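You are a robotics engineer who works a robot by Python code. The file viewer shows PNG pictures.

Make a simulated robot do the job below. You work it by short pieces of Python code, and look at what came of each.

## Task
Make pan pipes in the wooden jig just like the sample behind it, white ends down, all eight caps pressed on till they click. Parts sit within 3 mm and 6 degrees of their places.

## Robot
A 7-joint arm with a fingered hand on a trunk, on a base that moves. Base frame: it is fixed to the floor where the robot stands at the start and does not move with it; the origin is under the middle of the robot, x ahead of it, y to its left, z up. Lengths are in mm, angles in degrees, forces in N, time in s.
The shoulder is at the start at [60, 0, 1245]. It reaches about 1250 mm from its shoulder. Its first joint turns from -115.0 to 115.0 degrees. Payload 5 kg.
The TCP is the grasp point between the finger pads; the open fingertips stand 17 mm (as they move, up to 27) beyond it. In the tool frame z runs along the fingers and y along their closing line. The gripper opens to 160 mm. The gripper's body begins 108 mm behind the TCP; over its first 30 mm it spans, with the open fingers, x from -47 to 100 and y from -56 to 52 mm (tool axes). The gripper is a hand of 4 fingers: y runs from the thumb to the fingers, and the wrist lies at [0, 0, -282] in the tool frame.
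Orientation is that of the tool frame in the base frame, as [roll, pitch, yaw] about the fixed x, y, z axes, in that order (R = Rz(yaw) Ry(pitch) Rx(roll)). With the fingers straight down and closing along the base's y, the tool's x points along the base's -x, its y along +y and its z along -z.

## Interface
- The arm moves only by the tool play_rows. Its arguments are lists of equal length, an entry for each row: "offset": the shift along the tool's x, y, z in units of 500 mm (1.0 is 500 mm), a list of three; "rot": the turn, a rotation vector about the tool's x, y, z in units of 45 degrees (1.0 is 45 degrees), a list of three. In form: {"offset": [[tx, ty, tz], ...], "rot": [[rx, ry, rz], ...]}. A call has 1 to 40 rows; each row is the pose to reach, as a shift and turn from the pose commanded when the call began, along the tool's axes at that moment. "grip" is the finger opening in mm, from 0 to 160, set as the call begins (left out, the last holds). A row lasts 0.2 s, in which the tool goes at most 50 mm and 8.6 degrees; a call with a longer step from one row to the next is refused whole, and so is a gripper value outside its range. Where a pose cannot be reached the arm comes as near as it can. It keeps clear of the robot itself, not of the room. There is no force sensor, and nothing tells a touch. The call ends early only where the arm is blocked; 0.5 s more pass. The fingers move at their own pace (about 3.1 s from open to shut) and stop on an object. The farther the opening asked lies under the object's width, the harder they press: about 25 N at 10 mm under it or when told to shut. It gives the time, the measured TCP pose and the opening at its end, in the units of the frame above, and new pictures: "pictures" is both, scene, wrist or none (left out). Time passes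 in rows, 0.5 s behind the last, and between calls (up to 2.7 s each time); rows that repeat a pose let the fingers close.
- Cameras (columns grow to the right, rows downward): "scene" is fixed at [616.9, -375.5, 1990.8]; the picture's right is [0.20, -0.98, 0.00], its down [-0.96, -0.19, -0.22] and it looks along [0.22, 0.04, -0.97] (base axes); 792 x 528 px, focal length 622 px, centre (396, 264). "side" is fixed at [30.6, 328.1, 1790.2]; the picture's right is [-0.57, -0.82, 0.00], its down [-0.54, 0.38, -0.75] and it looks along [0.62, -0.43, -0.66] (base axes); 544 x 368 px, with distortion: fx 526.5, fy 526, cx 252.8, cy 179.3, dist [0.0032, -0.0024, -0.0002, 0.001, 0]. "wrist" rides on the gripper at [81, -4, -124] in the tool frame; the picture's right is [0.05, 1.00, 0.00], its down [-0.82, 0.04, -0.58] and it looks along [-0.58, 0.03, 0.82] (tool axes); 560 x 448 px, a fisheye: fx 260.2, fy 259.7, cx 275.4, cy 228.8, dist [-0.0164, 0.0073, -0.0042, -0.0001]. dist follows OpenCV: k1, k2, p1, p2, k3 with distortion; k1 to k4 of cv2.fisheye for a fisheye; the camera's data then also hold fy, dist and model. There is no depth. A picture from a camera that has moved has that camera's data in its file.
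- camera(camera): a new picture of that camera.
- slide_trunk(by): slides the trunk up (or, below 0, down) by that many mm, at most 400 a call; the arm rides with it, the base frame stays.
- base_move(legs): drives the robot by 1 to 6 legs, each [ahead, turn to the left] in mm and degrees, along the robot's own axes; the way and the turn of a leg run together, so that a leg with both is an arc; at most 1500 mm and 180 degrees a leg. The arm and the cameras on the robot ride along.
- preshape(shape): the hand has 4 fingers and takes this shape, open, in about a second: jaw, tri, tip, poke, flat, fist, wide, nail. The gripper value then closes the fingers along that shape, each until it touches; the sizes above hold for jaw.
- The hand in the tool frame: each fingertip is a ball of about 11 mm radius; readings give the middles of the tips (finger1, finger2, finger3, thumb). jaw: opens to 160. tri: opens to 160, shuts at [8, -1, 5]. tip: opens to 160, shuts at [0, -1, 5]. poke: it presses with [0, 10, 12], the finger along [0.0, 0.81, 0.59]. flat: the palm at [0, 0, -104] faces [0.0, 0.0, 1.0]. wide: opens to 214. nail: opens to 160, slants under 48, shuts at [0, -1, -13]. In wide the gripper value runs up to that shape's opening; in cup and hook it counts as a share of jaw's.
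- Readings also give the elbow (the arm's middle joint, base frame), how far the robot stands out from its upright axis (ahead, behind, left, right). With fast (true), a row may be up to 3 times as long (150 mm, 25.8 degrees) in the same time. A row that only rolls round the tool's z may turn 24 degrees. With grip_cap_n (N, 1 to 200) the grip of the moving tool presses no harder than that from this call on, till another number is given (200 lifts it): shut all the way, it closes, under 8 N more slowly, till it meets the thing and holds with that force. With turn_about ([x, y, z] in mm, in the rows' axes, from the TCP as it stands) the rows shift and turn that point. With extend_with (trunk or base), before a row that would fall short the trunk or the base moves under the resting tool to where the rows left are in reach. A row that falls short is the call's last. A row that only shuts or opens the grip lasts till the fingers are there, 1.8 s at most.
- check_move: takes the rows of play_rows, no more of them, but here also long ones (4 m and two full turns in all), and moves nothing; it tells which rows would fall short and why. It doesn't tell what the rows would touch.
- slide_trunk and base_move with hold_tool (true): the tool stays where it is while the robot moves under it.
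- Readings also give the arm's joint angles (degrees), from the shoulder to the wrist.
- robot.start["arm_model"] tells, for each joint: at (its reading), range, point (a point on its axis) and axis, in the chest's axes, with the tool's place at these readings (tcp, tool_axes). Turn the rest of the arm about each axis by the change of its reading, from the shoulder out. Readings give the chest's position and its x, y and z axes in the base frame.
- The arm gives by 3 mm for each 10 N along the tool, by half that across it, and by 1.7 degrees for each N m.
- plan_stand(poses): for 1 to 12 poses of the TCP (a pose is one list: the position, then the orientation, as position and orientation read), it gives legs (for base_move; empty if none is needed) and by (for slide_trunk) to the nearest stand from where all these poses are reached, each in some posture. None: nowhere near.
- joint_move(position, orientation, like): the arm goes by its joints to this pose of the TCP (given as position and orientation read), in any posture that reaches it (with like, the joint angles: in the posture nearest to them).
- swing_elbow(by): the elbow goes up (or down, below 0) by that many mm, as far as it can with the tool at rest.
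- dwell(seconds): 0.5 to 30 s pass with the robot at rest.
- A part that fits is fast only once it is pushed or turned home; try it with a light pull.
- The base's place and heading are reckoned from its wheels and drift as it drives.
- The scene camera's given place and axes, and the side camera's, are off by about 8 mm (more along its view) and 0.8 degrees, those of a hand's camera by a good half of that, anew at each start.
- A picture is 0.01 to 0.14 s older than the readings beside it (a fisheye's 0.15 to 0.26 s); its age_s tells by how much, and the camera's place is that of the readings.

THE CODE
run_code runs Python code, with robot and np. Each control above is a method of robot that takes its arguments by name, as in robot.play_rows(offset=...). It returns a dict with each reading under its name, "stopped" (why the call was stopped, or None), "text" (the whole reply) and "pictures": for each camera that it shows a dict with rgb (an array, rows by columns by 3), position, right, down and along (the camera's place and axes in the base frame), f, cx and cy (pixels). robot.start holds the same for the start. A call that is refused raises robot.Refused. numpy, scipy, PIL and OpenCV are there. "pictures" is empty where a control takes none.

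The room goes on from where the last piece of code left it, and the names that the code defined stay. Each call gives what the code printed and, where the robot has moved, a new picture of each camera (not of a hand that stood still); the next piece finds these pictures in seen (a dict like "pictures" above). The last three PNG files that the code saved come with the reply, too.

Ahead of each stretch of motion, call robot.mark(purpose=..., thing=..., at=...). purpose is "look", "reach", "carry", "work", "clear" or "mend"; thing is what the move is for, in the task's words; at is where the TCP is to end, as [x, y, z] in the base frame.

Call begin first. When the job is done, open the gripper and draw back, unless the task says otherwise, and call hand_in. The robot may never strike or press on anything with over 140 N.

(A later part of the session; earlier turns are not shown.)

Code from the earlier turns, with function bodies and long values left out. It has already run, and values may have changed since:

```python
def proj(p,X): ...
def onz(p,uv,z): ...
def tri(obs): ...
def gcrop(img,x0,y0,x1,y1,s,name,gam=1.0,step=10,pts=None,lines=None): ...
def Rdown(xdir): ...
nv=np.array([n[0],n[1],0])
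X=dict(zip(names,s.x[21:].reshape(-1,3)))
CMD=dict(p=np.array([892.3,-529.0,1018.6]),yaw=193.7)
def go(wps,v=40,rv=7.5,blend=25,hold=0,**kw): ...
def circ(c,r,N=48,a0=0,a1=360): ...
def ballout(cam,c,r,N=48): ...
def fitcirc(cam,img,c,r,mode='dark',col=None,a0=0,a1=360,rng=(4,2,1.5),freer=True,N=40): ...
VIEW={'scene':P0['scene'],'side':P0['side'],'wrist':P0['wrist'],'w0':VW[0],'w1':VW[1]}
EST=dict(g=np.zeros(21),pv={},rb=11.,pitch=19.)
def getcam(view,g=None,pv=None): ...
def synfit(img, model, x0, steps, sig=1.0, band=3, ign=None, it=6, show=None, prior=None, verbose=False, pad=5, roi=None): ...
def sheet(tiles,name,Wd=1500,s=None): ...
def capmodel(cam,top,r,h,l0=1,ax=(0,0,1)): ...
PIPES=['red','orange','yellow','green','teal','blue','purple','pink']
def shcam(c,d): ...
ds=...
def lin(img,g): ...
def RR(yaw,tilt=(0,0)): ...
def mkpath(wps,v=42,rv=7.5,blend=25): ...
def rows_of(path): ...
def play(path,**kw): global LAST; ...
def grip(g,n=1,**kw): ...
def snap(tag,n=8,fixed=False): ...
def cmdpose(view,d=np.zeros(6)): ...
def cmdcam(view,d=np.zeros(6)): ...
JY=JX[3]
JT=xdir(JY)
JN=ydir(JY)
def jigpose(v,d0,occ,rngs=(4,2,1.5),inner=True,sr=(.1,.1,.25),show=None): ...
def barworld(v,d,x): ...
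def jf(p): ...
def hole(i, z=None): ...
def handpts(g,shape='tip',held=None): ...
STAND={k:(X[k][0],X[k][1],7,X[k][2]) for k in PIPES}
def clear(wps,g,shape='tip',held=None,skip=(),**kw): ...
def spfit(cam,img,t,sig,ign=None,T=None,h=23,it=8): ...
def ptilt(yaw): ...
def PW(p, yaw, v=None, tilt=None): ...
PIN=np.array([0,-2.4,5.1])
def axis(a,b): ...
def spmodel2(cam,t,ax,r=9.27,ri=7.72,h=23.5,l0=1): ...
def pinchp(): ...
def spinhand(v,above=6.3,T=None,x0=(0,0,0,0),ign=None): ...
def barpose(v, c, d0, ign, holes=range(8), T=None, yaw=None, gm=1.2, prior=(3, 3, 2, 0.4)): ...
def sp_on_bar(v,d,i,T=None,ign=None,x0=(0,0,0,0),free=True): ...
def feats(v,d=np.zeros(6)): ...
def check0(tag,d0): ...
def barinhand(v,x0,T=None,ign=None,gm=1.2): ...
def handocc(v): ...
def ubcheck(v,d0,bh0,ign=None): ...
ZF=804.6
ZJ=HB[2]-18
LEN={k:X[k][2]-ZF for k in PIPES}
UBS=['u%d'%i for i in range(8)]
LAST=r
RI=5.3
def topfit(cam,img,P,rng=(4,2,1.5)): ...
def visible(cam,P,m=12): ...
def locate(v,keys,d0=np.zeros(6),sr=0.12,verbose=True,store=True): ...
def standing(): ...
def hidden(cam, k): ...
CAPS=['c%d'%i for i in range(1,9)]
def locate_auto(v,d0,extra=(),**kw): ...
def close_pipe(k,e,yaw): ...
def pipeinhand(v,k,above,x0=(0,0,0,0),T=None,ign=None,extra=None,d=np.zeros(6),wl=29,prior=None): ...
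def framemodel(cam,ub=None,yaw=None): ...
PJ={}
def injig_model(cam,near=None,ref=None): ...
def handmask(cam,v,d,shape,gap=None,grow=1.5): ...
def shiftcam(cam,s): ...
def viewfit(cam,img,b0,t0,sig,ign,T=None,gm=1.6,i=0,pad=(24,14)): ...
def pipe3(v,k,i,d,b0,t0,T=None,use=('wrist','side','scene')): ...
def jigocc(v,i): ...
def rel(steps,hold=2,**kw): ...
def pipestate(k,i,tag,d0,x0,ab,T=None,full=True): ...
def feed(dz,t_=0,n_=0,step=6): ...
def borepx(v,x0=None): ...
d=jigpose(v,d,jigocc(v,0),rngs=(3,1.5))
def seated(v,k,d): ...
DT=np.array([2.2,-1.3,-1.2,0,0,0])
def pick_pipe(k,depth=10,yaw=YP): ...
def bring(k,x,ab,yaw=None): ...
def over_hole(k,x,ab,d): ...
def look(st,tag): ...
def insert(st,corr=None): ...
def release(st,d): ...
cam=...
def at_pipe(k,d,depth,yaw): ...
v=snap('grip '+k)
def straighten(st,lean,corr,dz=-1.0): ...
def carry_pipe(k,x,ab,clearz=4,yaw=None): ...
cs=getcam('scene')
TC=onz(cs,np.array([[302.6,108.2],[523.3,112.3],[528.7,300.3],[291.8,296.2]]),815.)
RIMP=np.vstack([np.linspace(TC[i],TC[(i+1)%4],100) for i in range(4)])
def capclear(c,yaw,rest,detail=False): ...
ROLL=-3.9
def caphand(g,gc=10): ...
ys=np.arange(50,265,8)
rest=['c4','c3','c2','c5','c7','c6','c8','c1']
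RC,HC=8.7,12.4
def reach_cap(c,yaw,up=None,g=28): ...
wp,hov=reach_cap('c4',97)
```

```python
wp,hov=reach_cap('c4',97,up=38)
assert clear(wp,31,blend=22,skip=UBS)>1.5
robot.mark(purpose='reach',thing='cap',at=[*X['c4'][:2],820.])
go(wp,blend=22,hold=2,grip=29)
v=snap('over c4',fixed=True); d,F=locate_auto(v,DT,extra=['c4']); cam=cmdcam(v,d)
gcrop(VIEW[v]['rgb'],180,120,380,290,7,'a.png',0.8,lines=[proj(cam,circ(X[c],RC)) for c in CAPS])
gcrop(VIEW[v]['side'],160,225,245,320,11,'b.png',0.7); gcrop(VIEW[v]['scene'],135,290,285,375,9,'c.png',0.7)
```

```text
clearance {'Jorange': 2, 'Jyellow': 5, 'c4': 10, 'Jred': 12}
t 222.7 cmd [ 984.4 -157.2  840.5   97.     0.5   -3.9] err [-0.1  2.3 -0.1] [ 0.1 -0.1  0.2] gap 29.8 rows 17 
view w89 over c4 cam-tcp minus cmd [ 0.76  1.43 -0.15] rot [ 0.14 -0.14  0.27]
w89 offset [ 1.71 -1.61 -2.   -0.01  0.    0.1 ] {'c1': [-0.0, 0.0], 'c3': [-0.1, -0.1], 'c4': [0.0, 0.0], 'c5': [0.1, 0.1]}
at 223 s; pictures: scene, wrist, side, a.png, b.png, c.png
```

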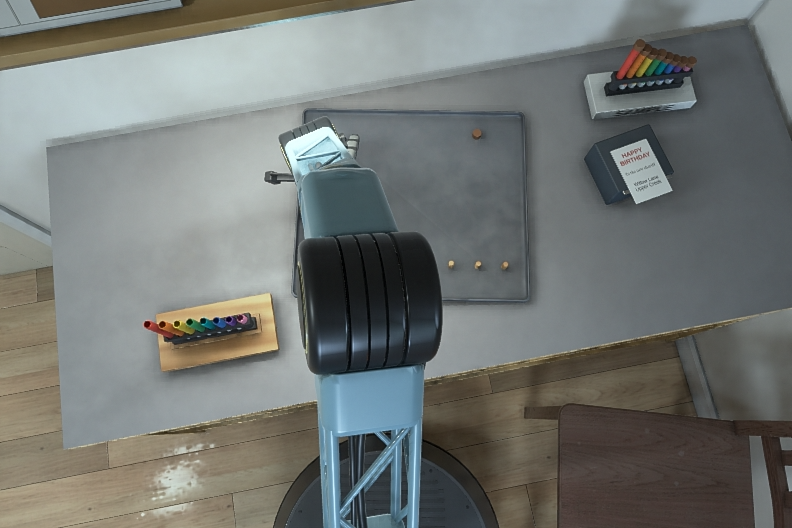

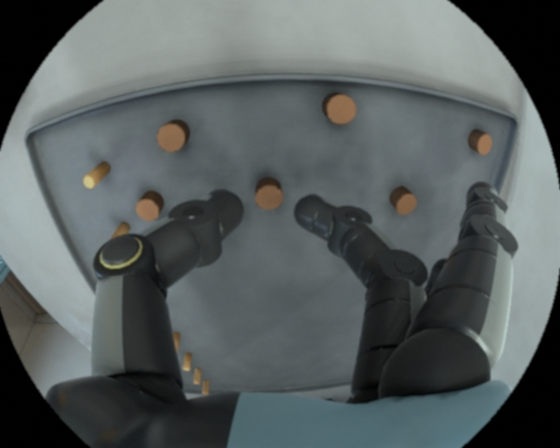

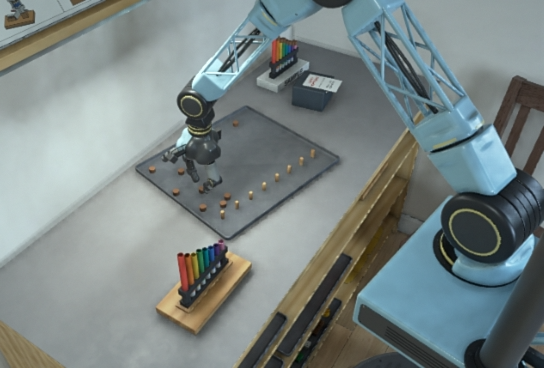

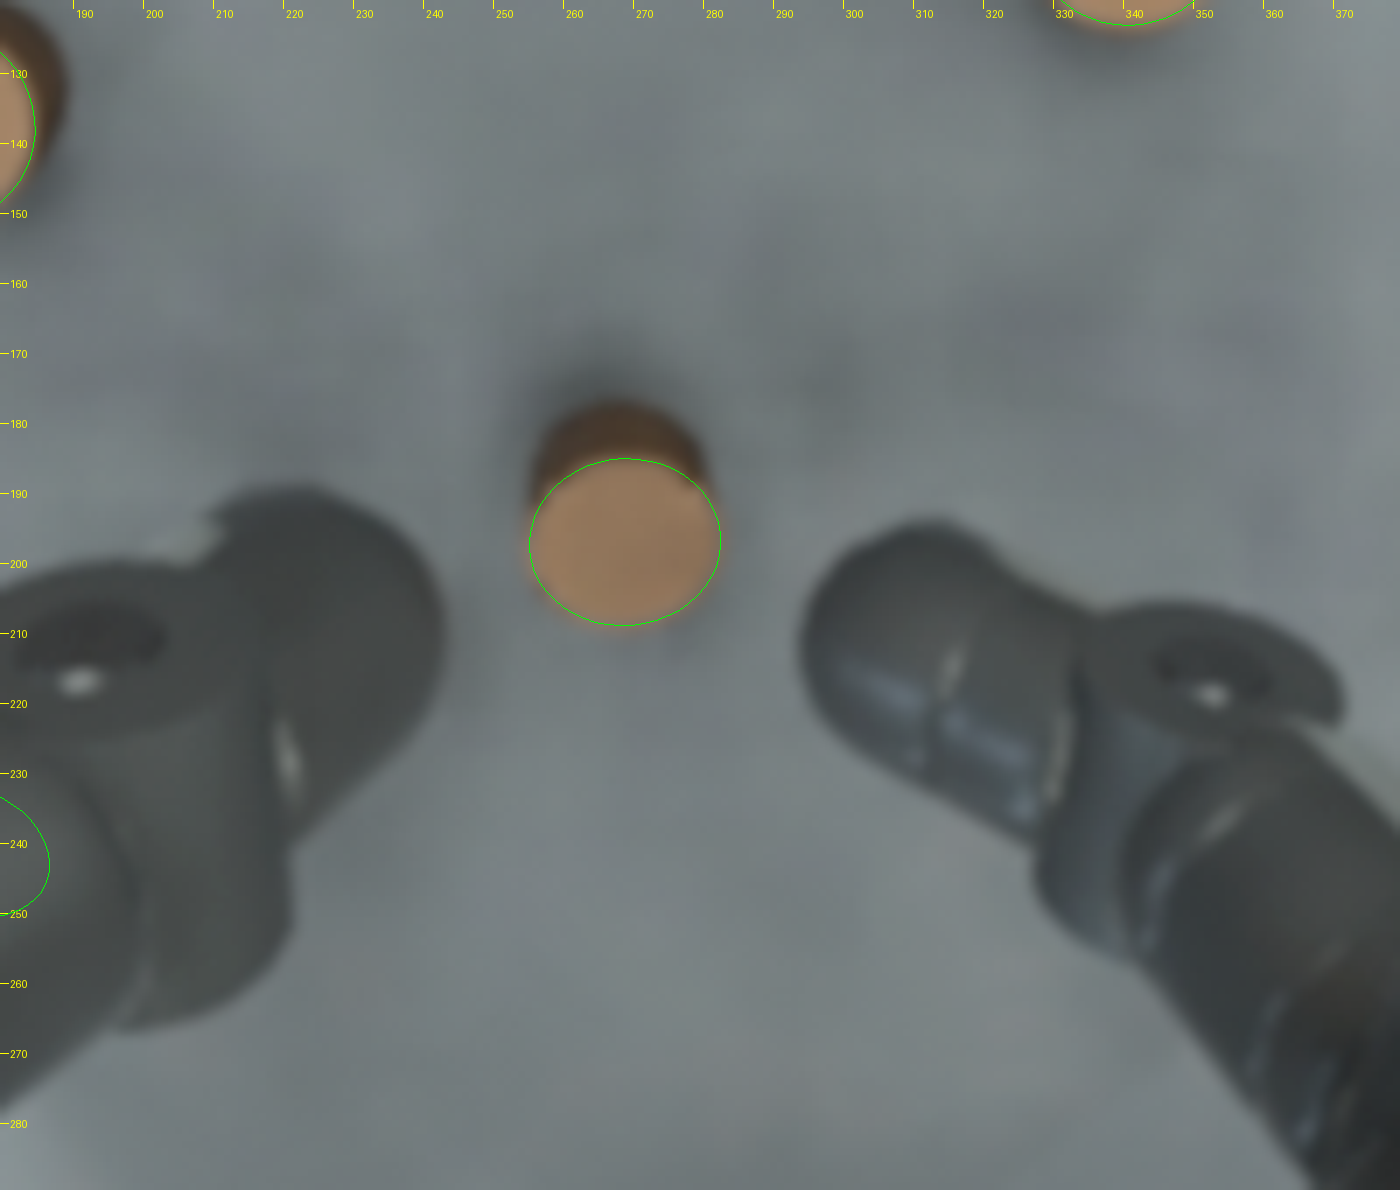

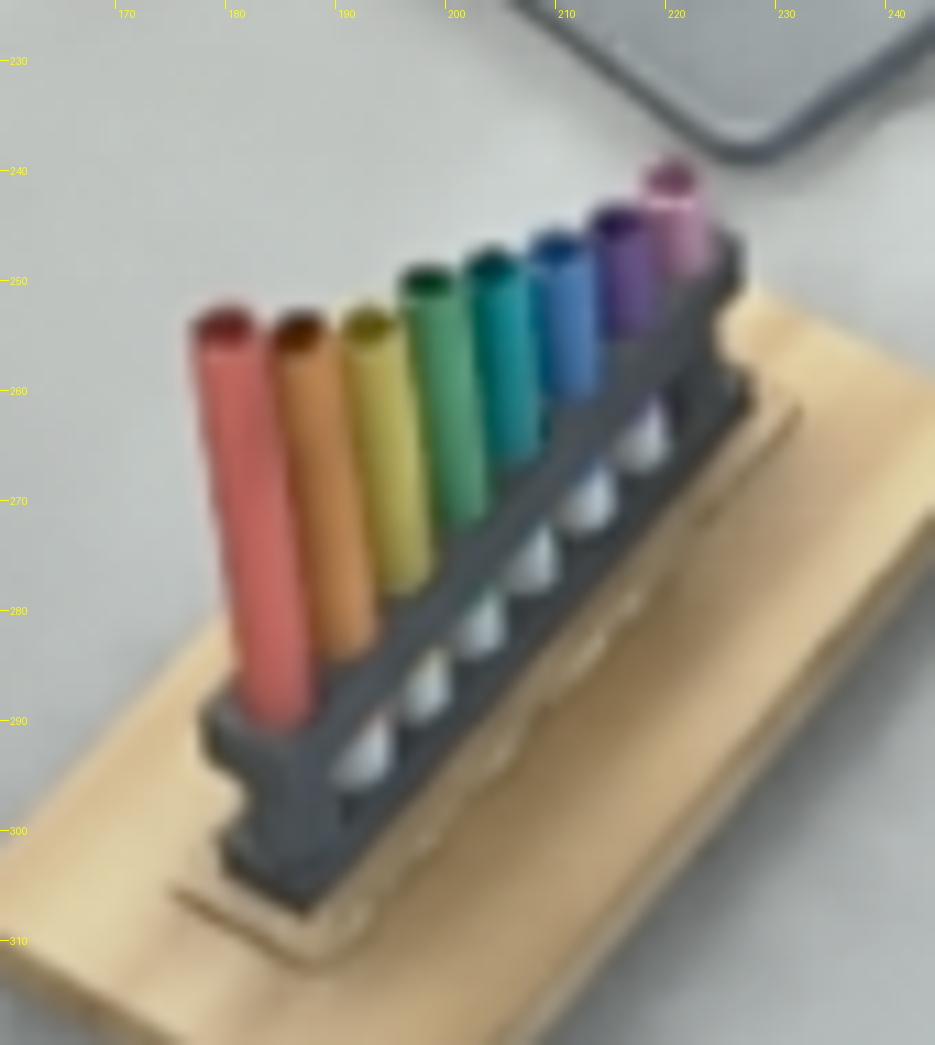

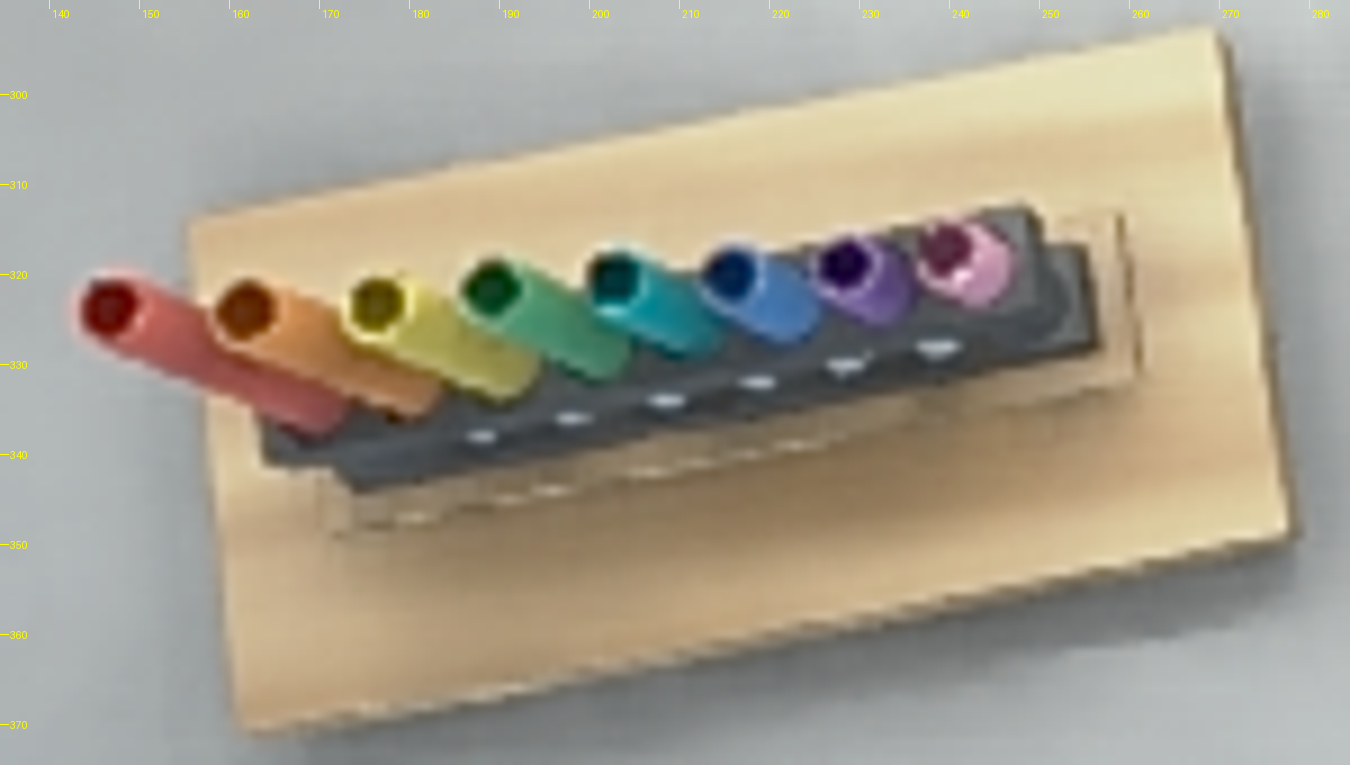

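```python
T=[]
for c in ('c3','c4','c5'):
    x,sd,rms=synfit(lin(VIEW[v]['rgb'],1.3),lambda x:capmodel(cam,[x[0],x[1],817.],x[2],x[3]),[*X[c][:2],8.7,12.4],[.3,.3,.2,.4],band=3,sig=1,it=12,show=T); print(c,(x-[*X[c][:2],0,0]).round(2),sd.round(2),round(rms,1))
sheet(T,'a.png',s=5)
c_side=shiftcam(shcam(getcam('side'),ds),(-0.2,0.35)); c_sc=shiftcam(getcam('scene'),(-0.4,-0.1))
for k in PIPES:
    i=PIPES.index(k); P0_=hole(i,ZJ+LEN[k]); o=[]
    for c2,nm in((c_side,'side'),(c_sc,'scene')):
        g=fitcirc(c2,VIEW[v][nm],P0_,RI,'dark',rng=(1.5,1,1)); o.append((c2,g['uv']))
    P,er=tri(o); e=P-P0_; e2=onz(c_sc,o[1][1],P0_[2])[0]-P0_; e3=PJ[k][1]-P0_
    print(k,np.round([e@JT,e@JN,e[2]],1),'scene if home',np.round([e2@JT,e2@JN],1),'wrist',np.round([e3@JT,e3@JN],1))
```

```text
c3 [ 0.09 -0.07  8.75 11.77] [0.02 0.02 0.02 0.26] 1.8
c4 [-0.02 -0.03  8.69 13.22] [0.04 0.05 0.04 0.19] 1.9
c5 [-0.03  0.07  8.67 12.34] [0.03 0.03 0.03 0.2 ] 2.3
red [-1.5  1.9  0.4] scene if home [-1.5  1.9] wrist [-1.   0.2]
orange [-0.7  0.7  0.9] scene if home [-0.5  1.1] wrist [-1.1  0.6]
yellow [-0.1  0.7 -0.1] scene if home [-0.2  0.9] wrist [-0.3  0. ]
green [-0.2  1.5  0.3] scene if home [-0.3  1.4] wrist [-0.1  1. ]
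teal [-0.3  1.6  2.1] scene if home [0.3 2.3] wrist [-1.7  1.6]
blue [-0.1  0.8  0.3] scene if home [-0.1  1.1] wrist [0.  0.2]
purple [-0.5  0.5  0.6] scene if home [-0.3  1.1] wrist [-1.4  0.4]
pink [-0.3  0.6  0.1] scene if home [-0.3  1. ] wrist [ 0.7 -0.4]
at 223 s; pictures: a.png
```

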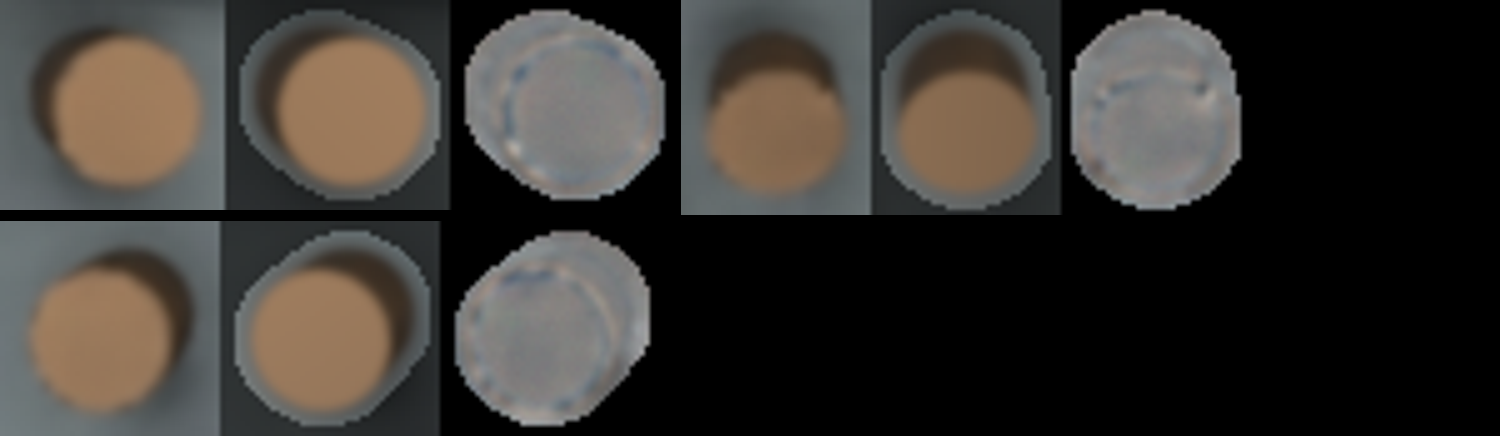

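```python
for k,s_ in zip(PIPES,(0,2,4,5,7,9,11,12)):
    LEN[k]=164/2**(s_/12); STAND['J'+k]=(*hole(PIPES.index(k))[:2],7,ZJ+LEN[k])
VBARE=v
def capinhand(v,ab,x0,d=np.zeros(6),T=None,free=True,ign=True,extra=None):
    # x: top centre (tool-level x,y from pinch), bottom centre; ab: top above the pinch
    cam=cmdcam(v,d); tp,tR=cmdpose(v,d); pp=tp+tR@PIN; M=Rdown(VIEW[v]['cmd'][1])
    def ends(x):
        t=pp+M@[x[0],x[1],-ab]; b=pp+M@([x[2],x[3],HC-ab] if free else [x[0],x[1],HC-ab]); return b,t
    def m(x):
        b,t=ends(x); return (extra or [])+capmodel(cam,t,RC,HC,1,(t-b)/np.linalg.norm(t-b))+balls(v)
    uv=proj(cam,np.array(ends(np.array(x0,float)))); roi=(int(uv[:,0].min())-24,int(uv[:,1].min())-20,int(uv[:,0].max())+24,int(uv[:,1].max())+21)
    x,sd,rms=synfit(lin(VIEW[v]['rgb'],1.3),m,x0 if free else x0[:2],[.25]*(4 if free else 2),sig=1,show=T,band=3,it=14,roi=roi)
    b,t=ends(x); print('cap top',x[:2].round(2),'bottom',x[2:].round(2),sd.round(2),round(rms,1)); return x,b,t
def balls(v,grow=0.6):
    cam=cmdcam(v); tp,tR=cmdpose(v); g=VIEW[v]['r']['finger_gap']
    if g<20: cs_=[((0,19.2,6),11),((0,-22.5,4),13)]; cs_=VIEW[v].get('balls',cs_)
    else: cs_=[((0,g/2+10,6),11),((0,-g/2-13,4),13)]
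    return [(proj(cam,ballout(cam,tp+tR@np.array(c_),r_+grow,30)),255) for c_,r_ in cs_]
def down_cap(c,yaw,d,h=11.7):
    g=np.r_[X[c][:2],ZF+h]-d[:3]
    go([PW(g+[0,0,9],yaw,10),PW(g,yaw,6)],hold=2,blend=4)
    v=snap('at '+c); d,F=locate_auto(v,d,extra=[]); pz=pinchp()[2]+d[2]; ab=817-pz; T=[]
    x,b,t=capinhand(v,ab,(0,0,0,0),T=T,free=False); print('pinch over floor',round(pz-ZF,2)); sheet(T,'a.png',s=6); return v,d,x,ab
v,d,x,ab=down_cap('c4',97,d)
gcrop(VIEW[v]['rgb'],190,160,350,270,8,'b.png',0.8,lines=[p[0] for p in balls(v,0)])
```

```text
t 223.7 cmd [ 984.9 -156.9  823.5   97.     0.5   -3.9] err [0.3 2.5 1.9] [ 0.1 -0.1  0.2] gap 30.0 rows 5 
view w90 at c4 cam-tcp minus cmd [0.88 2.04 0.47] rot [ 0.18 -0.02  0.4 ]
w90 offset [ 1.42 -1.53 -0.14  0.   -0.02  0.09] {'c1': [0.0, 0.2], 'c3': [-0.1, -0.3], 'c4': [-0.0, -0.0], 'c5': [0.1, 0.2]}
cap top [-0.03  0.26] bottom [] [0.04 0.03] 1.9
pinch over floor 13.55
at 224 s; pictures: scene, wrist, side, a.png, b.png
```

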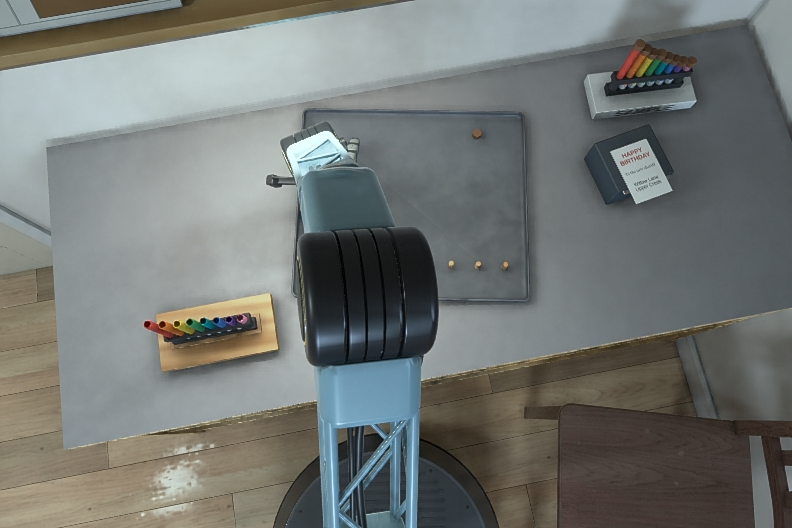

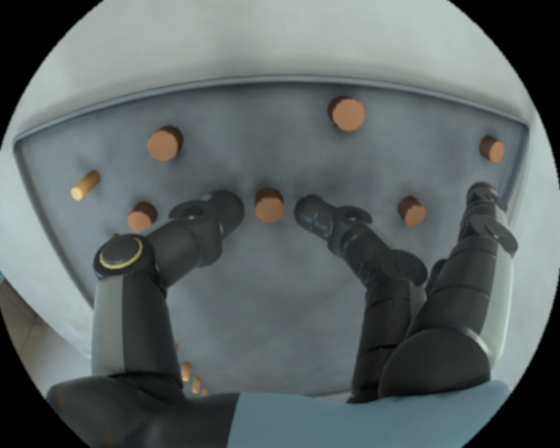

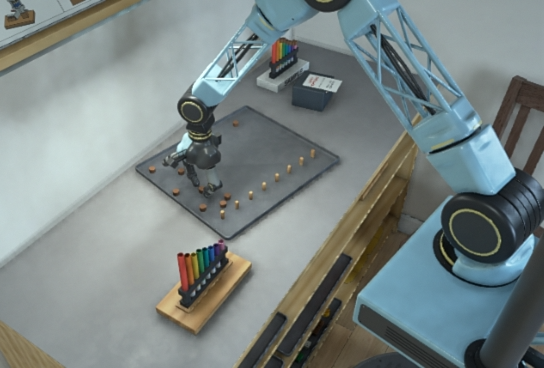

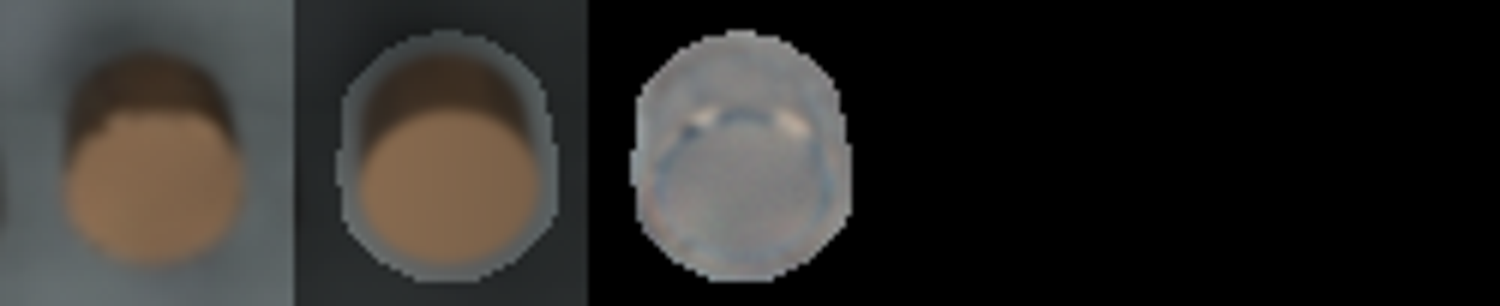

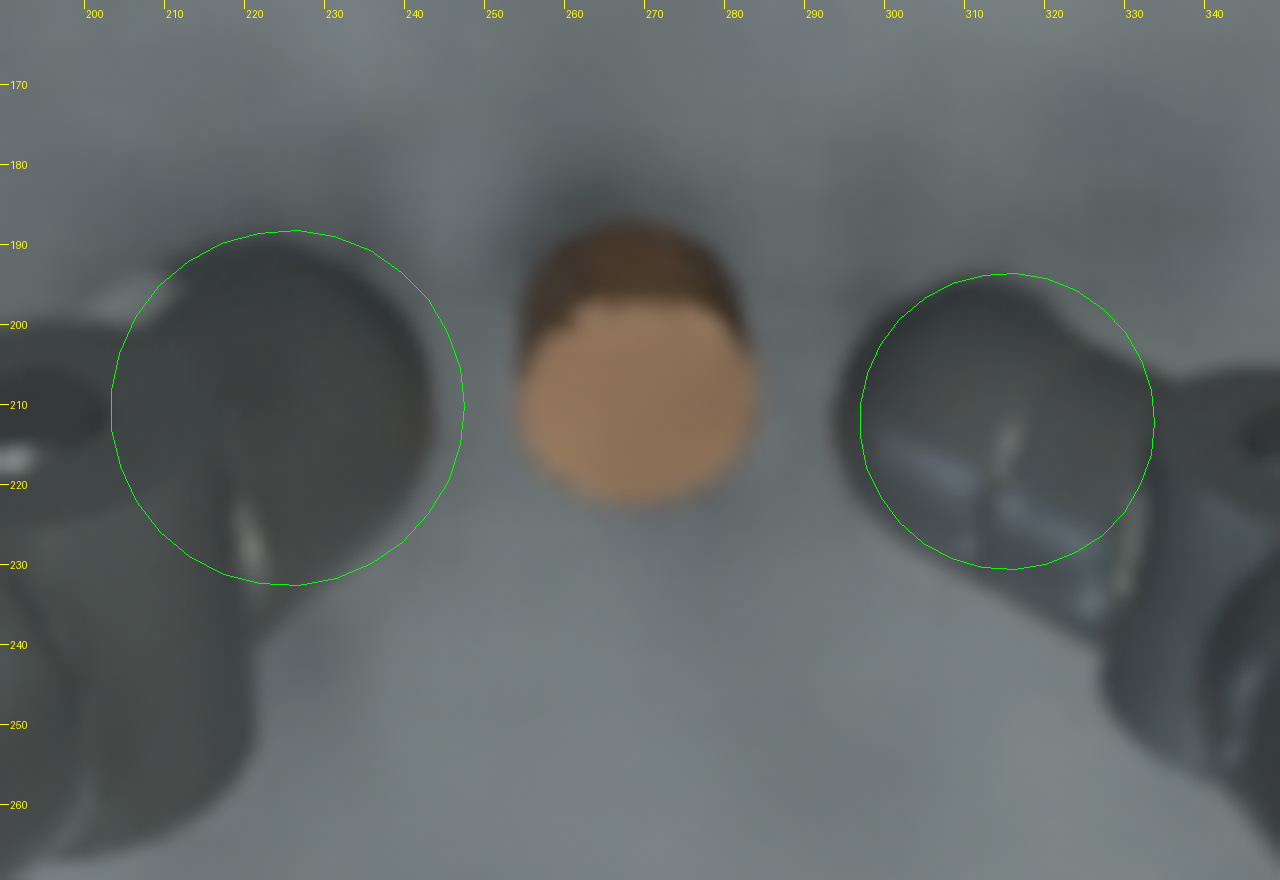

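```python
r=grip(10,2); print(r['fingertips'])
v=snap('grip c4'); d,F=locate(v,['c1','c3','c5'],d); pz=pinchp()[2]+d[2]; ab=817-pz; print('pinch over floor',round(pz-ZF,2)); T=[]
x,b,t=capinhand(v,ab,(0,0,0,0),T=T); sheet(T,'a.png',s=6)
gcrop(VIEW[v]['rgb'],190,160,350,270,8,'b.png',0.8,lines=[p[0] for p in balls(v,0)])
```

```text
t 225.5 cmd [ 984.9 -156.9  823.5   97.     0.5   -3.9] err [0.1 2.4 1.6] [ 0.1 -0.1  0.2] gap 14.8 rows 2 
[[30.5, 108.2, -2.6], [0.2, 16.8, 6.1], [-30.7, 108.7, -2.8], [-0.2, -19.8, 4.1]]
view w91 grip c4 cam-tcp minus cmd [0.61 1.96 0.18] rot [ 0.18 -0.08  0.4 ]
w91 offset [ 1.17 -1.65 -0.77 -0.   -0.02  0.11] {'c1': [0.1, 0.1], 'c3': [-0.1, -0.3], 'c5': [0.1, 0.1]}
pinch over floor 12.92
cap top [ 0.08 -2.09] bottom [-0.16 -3.39] [0.07 0.08 0.21 0.26] 3.0
at 225 s; pictures: scene, wrist, side, a.png, b.png
```

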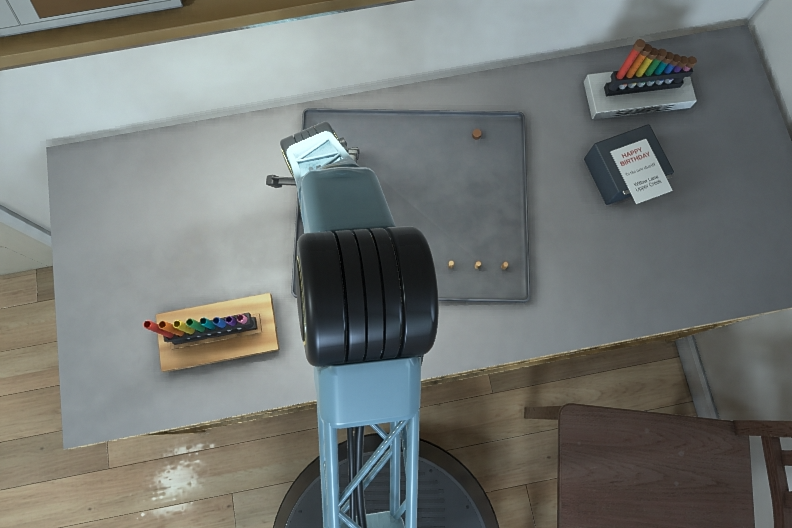

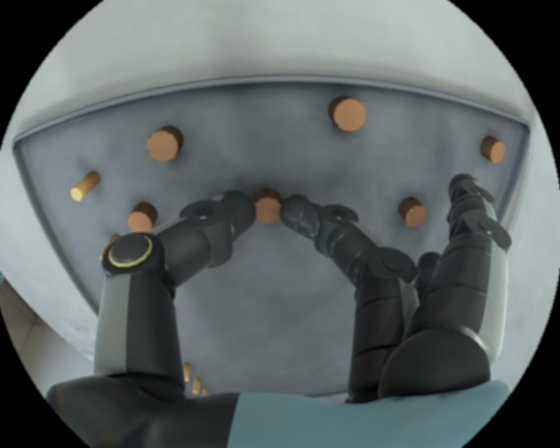

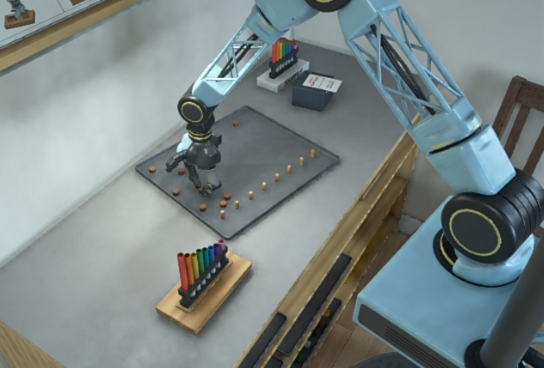

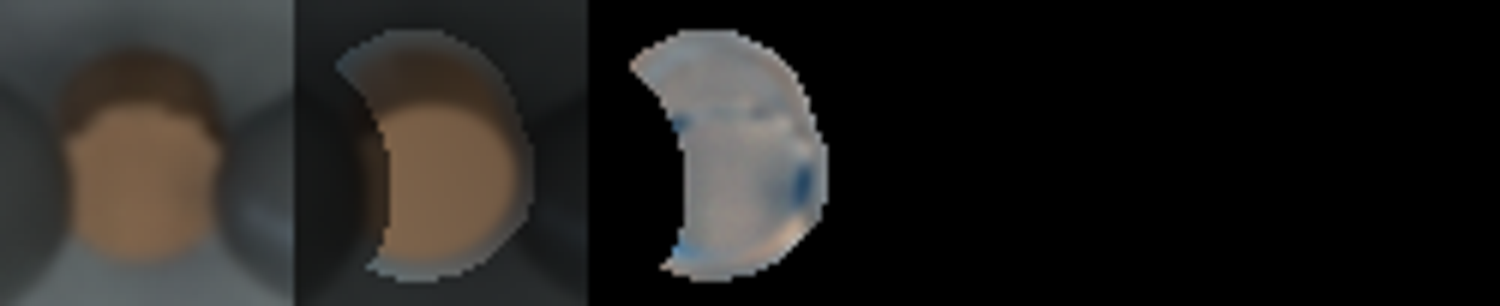

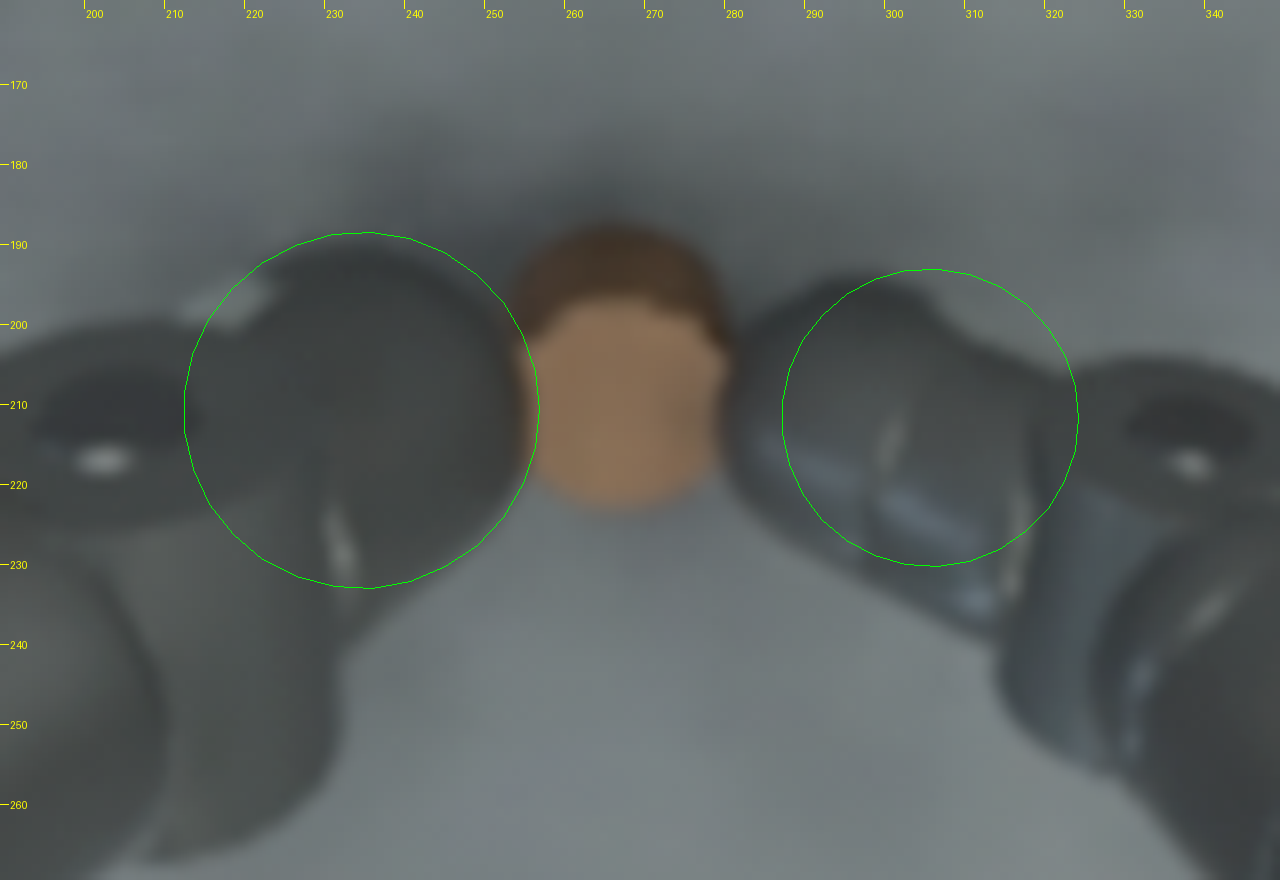

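```python
def tipedges(v):
    im=VIEW[v]['rgb'].astype(float)[209:214].mean(0); s=im[:,0]-im[:,2]; c=int(np.argmax(np.convolve(s[240:295],np.ones(15),'same')))+240; top=np.median(s[c-5:c+6]); lo=min(s[c-24],0)
    th=top*0.45; a=c
    while s[a]>th: a-=1
    b=c
    while s[b]>th: b+=1
    return a+(th-s[a])/(s[a+1]-s[a]),b-(th-s[b])/(s[b-1]-s[b])
def balls(v,grow=0.3):
    uL,uR=VIEW[v].get('edges') or tipedges(v); t=np.linspace(0,2*np.pi,40,endpoint=False); U=np.stack([np.cos(t),np.sin(t)],1)
    return [(np.array([uL-20.5,211.])+(20.5+grow)*U,255),(np.array([uR+18.3,211.6])+(18.3+grow)*U,255)]
print(tipedges(v)); T=[]
x,b,t=capinhand(v,ab,(0,-1.5,0,-1.5),T=T); x2,b,t=capinhand(v,ab,(0,-1.5,0,-1.5),T=T,free=False); x3,b,t=capinhand('w90',817-ZF-13.55,(0,0,0,0),T=None) if False else (0,0,0)
sheet(T,'a.png',s=6)
def carry_cap(c,k,x,ab,h,yaw=None):
    i=PIPES.index(k); yaw=JY if yaw is None else yaw; p0=pinchp(); y0=CMD['yaw']; dj=np.array([0.8,-0.6,0.3])
    top=np.r_[PJ[k][1][:2],ZJ+LEN[k]]; hov=top+[0,0,h]-Rdown(yaw)@[x[0],x[1],HC-ab]-dj
    Rp=RR(y0,ptilt(y0)); held=[np.r_[PIN+Rp.T@[x[0],x[1],s_-ab],9] for s_ in (4,8)]
    wp=[PW(p0+[0,0,30],y0,12),PW(hov+JN*70-JT*35+[0,0,12],y0+(yaw-y0)*0.85,42),PW(hov+JN*14-JT*8+[0,0,12],yaw,22),PW(hov,yaw,9)]
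    return wp,held
wp,held=carry_cap('c4','pink',x2,ab,14)
clear(wp,15,held=held,blend=22,skip=['c4'])
```

```text
(np.float64(255.2060344827586), np.float64(278.84411764705885))
cap top [ 0.02 -1.04] bottom [-0.08 -0.83] [0.05 0.07 0.14 0.14] 2.0
cap top [ 0.05 -1.05] bottom [] [0.05 0.07] 2.0
clearance {'c7': 11, 'Jpurple': 12, 'Jpink': 12, 'c5': 17}
at 225 s; pictures: a.png
```

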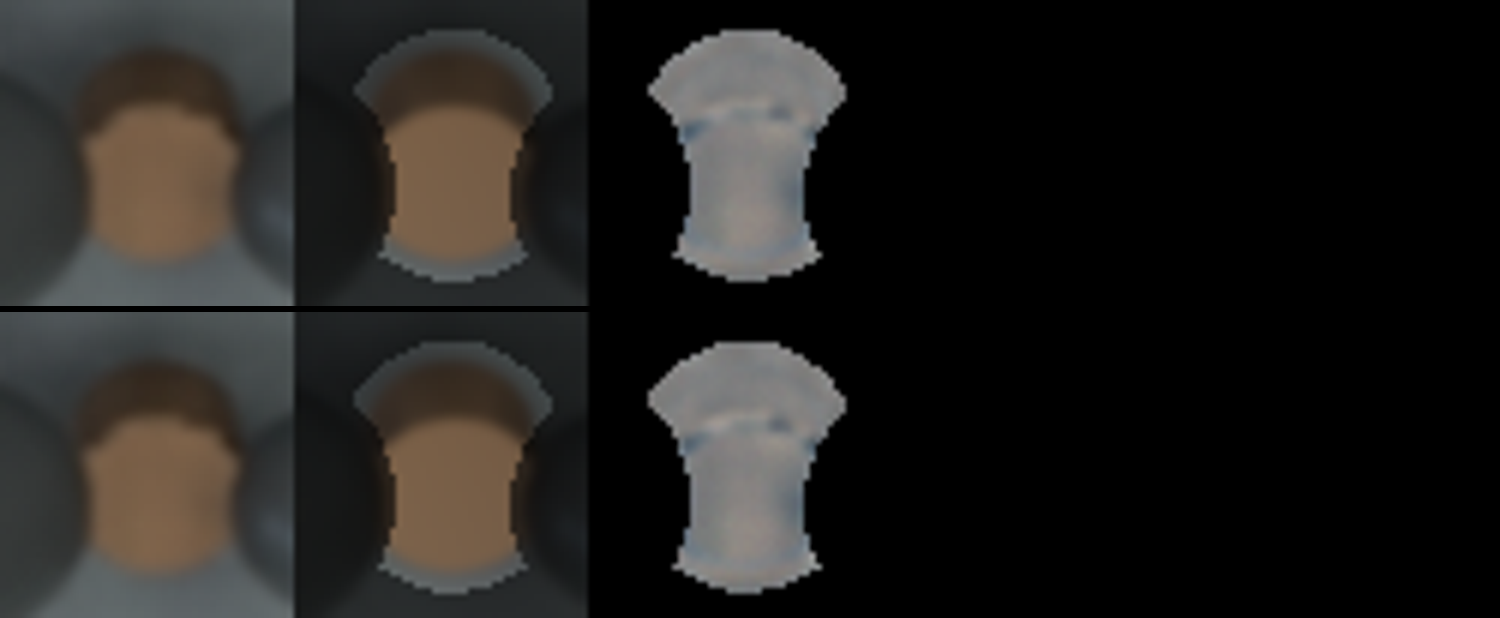

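```python
def took(c):
    STAND.pop(c,None)
    if c in CAPS: CAPS.remove(c)
took('c4'); xg=x2; k='pink'
wp,held=carry_cap('c4','pink',xg,ab,16)
robot.mark(purpose='carry',thing='cap',at=(wp[-1][0][:3]-[0,0,26]).tolist())
go(wp[:1],hold=1); v=snap('cap lifted',4); x,b,t=capinhand(v,ab,np.r_[xg,xg])
assert np.abs(x-np.r_[xg,xg]).max()<1.2 and LAST['finger_gap']>12
go(wp[1:],blend=22,hold=2)
v=snap('cap over pink',fixed=True); d=jigpose(v,np.array([.8,-.6,.3,0,0,0]),jigocc(v,7),rngs=(4,2,1.5)); print(d.round(2)); cam=cmdcam(v,d)
gcrop(VIEW[v]['rgb'],215,60,325,250,6,'a.png',0.7,lines=[proj(cam,circ(np.r_[PJ[j][1][:2],ZJ+LEN[j]],RI)) for j in PIPES[3:]])
gcrop(VIEW[v]['side'],180,205,250,275,14,'b.png',0.7); gcrop(VIEW[v]['scene'],195,285,275,345,14,'c.png',0.7)
```

```text
t 226.8 cmd [ 984.9 -156.9  853.5   97.     0.5   -3.9] err [-0.   1.9 -0.6] [ 0.1 -0.2  0.2] gap 9.3 rows 4 
view w92 cap lifted cam-tcp minus cmd [ 0.04  1.97 -0.6 ] rot [ 0.11 -0.14  0.32]
code92:8: RuntimeWarning: divide by zero encountered in scalar divide
  return a+(th-s[a])/(s[a+1]-s[a]),b-(th-s[b])/(s[b-1]-s[b])
code16:5: RuntimeWarning: invalid value encountered in cast
  def fill(im,P,v): cv2.fillPoly(im,[np.round(((P-[x0,y0]+0.5)*SS-0.5)*64).astype(np.int32)],int(v),cv2.LINE_8,6)
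cap top [ 0.66 -5.02] bottom [ 4.61 -0.56] [0.18 0.14 0.47 0.32] 8.7
Traceback (most recent call last):
  File "code93", line 9, in <module>
    assert np.abs(x-np.r_[xg,xg]).max()<1.2 and LAST['finger_gap']>12
           ^^^^^^^^^^^^^^^^^^^^^^^^^^^^^^^^^^^^^^^^^^^^^^^^^^^^^^^^^^
AssertionError
at 227 s; pictures: scene, wrist, side
```

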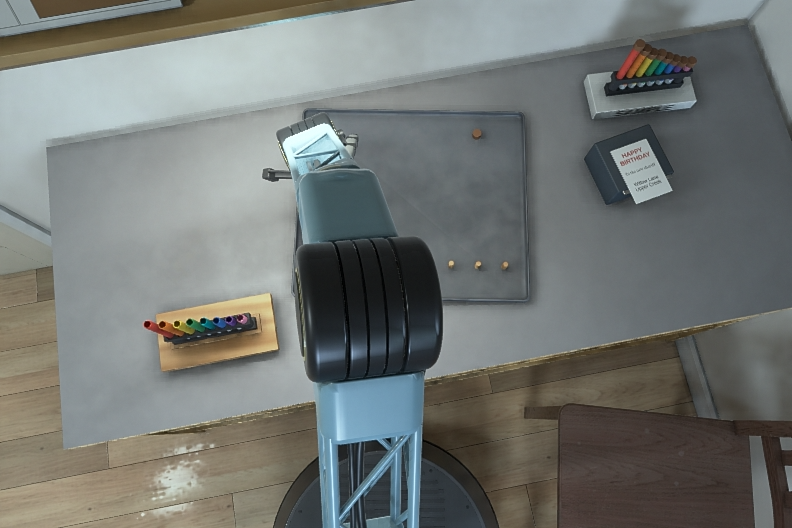

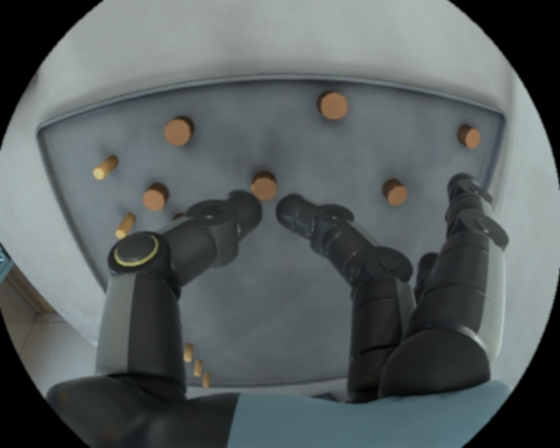

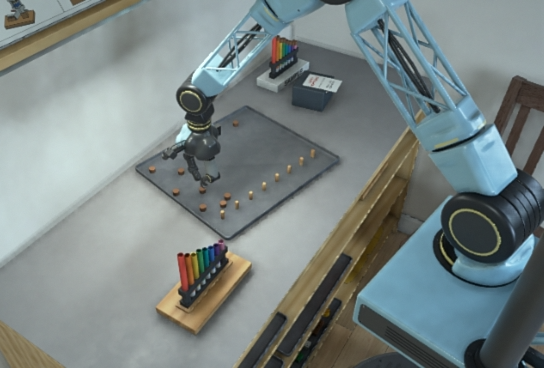

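```python
tiles=[]
for nm in ('w90','w91','w92','w21','w77','w84','w41'):
    a=VIEW[nm]['rgb'][180:240,225:310]; tiles.append((255*(a/255.)**0.7).astype(np.uint8)); print(nm,VIEW[nm]['tag'],VIEW[nm]['r']['finger_gap'],VIEW[nm]['r']['fingertips'][1::2])
sheet(tiles,'a.png',s=5,Wd=1300)
print(EST['g'][12:18]); print(VIEW['w91']['r'])
gcrop(VIEW['w89']['side'],165,140,245,210,14,'b.png',0.7)
```

```text
w90 at c4 30.0 [[0.5, 23.8, 6.3], [-0.1, -27.2, 3.2]]
w91 grip c4 14.8 [[0.2, 16.8, 6.1], [-0.2, -19.8, 4.1]]
w92 cap lifted 9.3 [[0.2, 14.9, 5.9], [-0.6, -16.7, 3.6]]
w21 grip s1 14.7 [[0.1, 17.0, 5.7], [0.0, -18.3, 3.8]]
w77 grip yellow 9.7 [[0.5, 14.1, 6.1], [0.2, -17.6, 3.3]]
w84 grip orange 10.6 [[0.9, 13.4, 6.5], [0.1, -17.0, 2.7]]
w41 grip pink 9.9 [[0.3, 12.9, 6.7], [-0.7, -19.1, 4.0]]
[-1.0996448   1.72789311 -0.08471822  0.11788694 -0.38841829  0.34324055]
{'stopped': None, 'time_s': 225.5, 'position': [985.0, -154.5, 825.1], 'orientation': [176.0, -0.1, 97.2], 'finger_gap': 14.8, 'shape': 'tip', 'fingertips': [[30.5, 108.2, -2.6], [0.2, 16.8, 6.1], [-30.7, 108.7, -2.8], [-0.2, -19.8, 4.1]], 'joint angles': [4.5, 45.7, 14.4, 100.4, -20.7, 32.5, 29.0], 'elbow': [702.7, -318.2, 1455.5], "joints allow a turn about the tool's z of": [210.0, -230.0], 'trunk travel left (down, up)': [-490.0, 500.0], 'robot x, y, heading': [266.9, -405.2, 13.5], 'stands out': [883.0, 310.0, 350.0, 350.0], 'chest position': [266.2, -402.1, 1134.2], 'chest axes': [[0.9719, 0.2354, 0.0], [-0.2354, 0.9719, -0.0001], [0.0, 0.0001, 1.0]], 'err': array([0.09497734, 2.41586869, 1.55311452])}
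at 227 s; pictures: a.png, b.png
```

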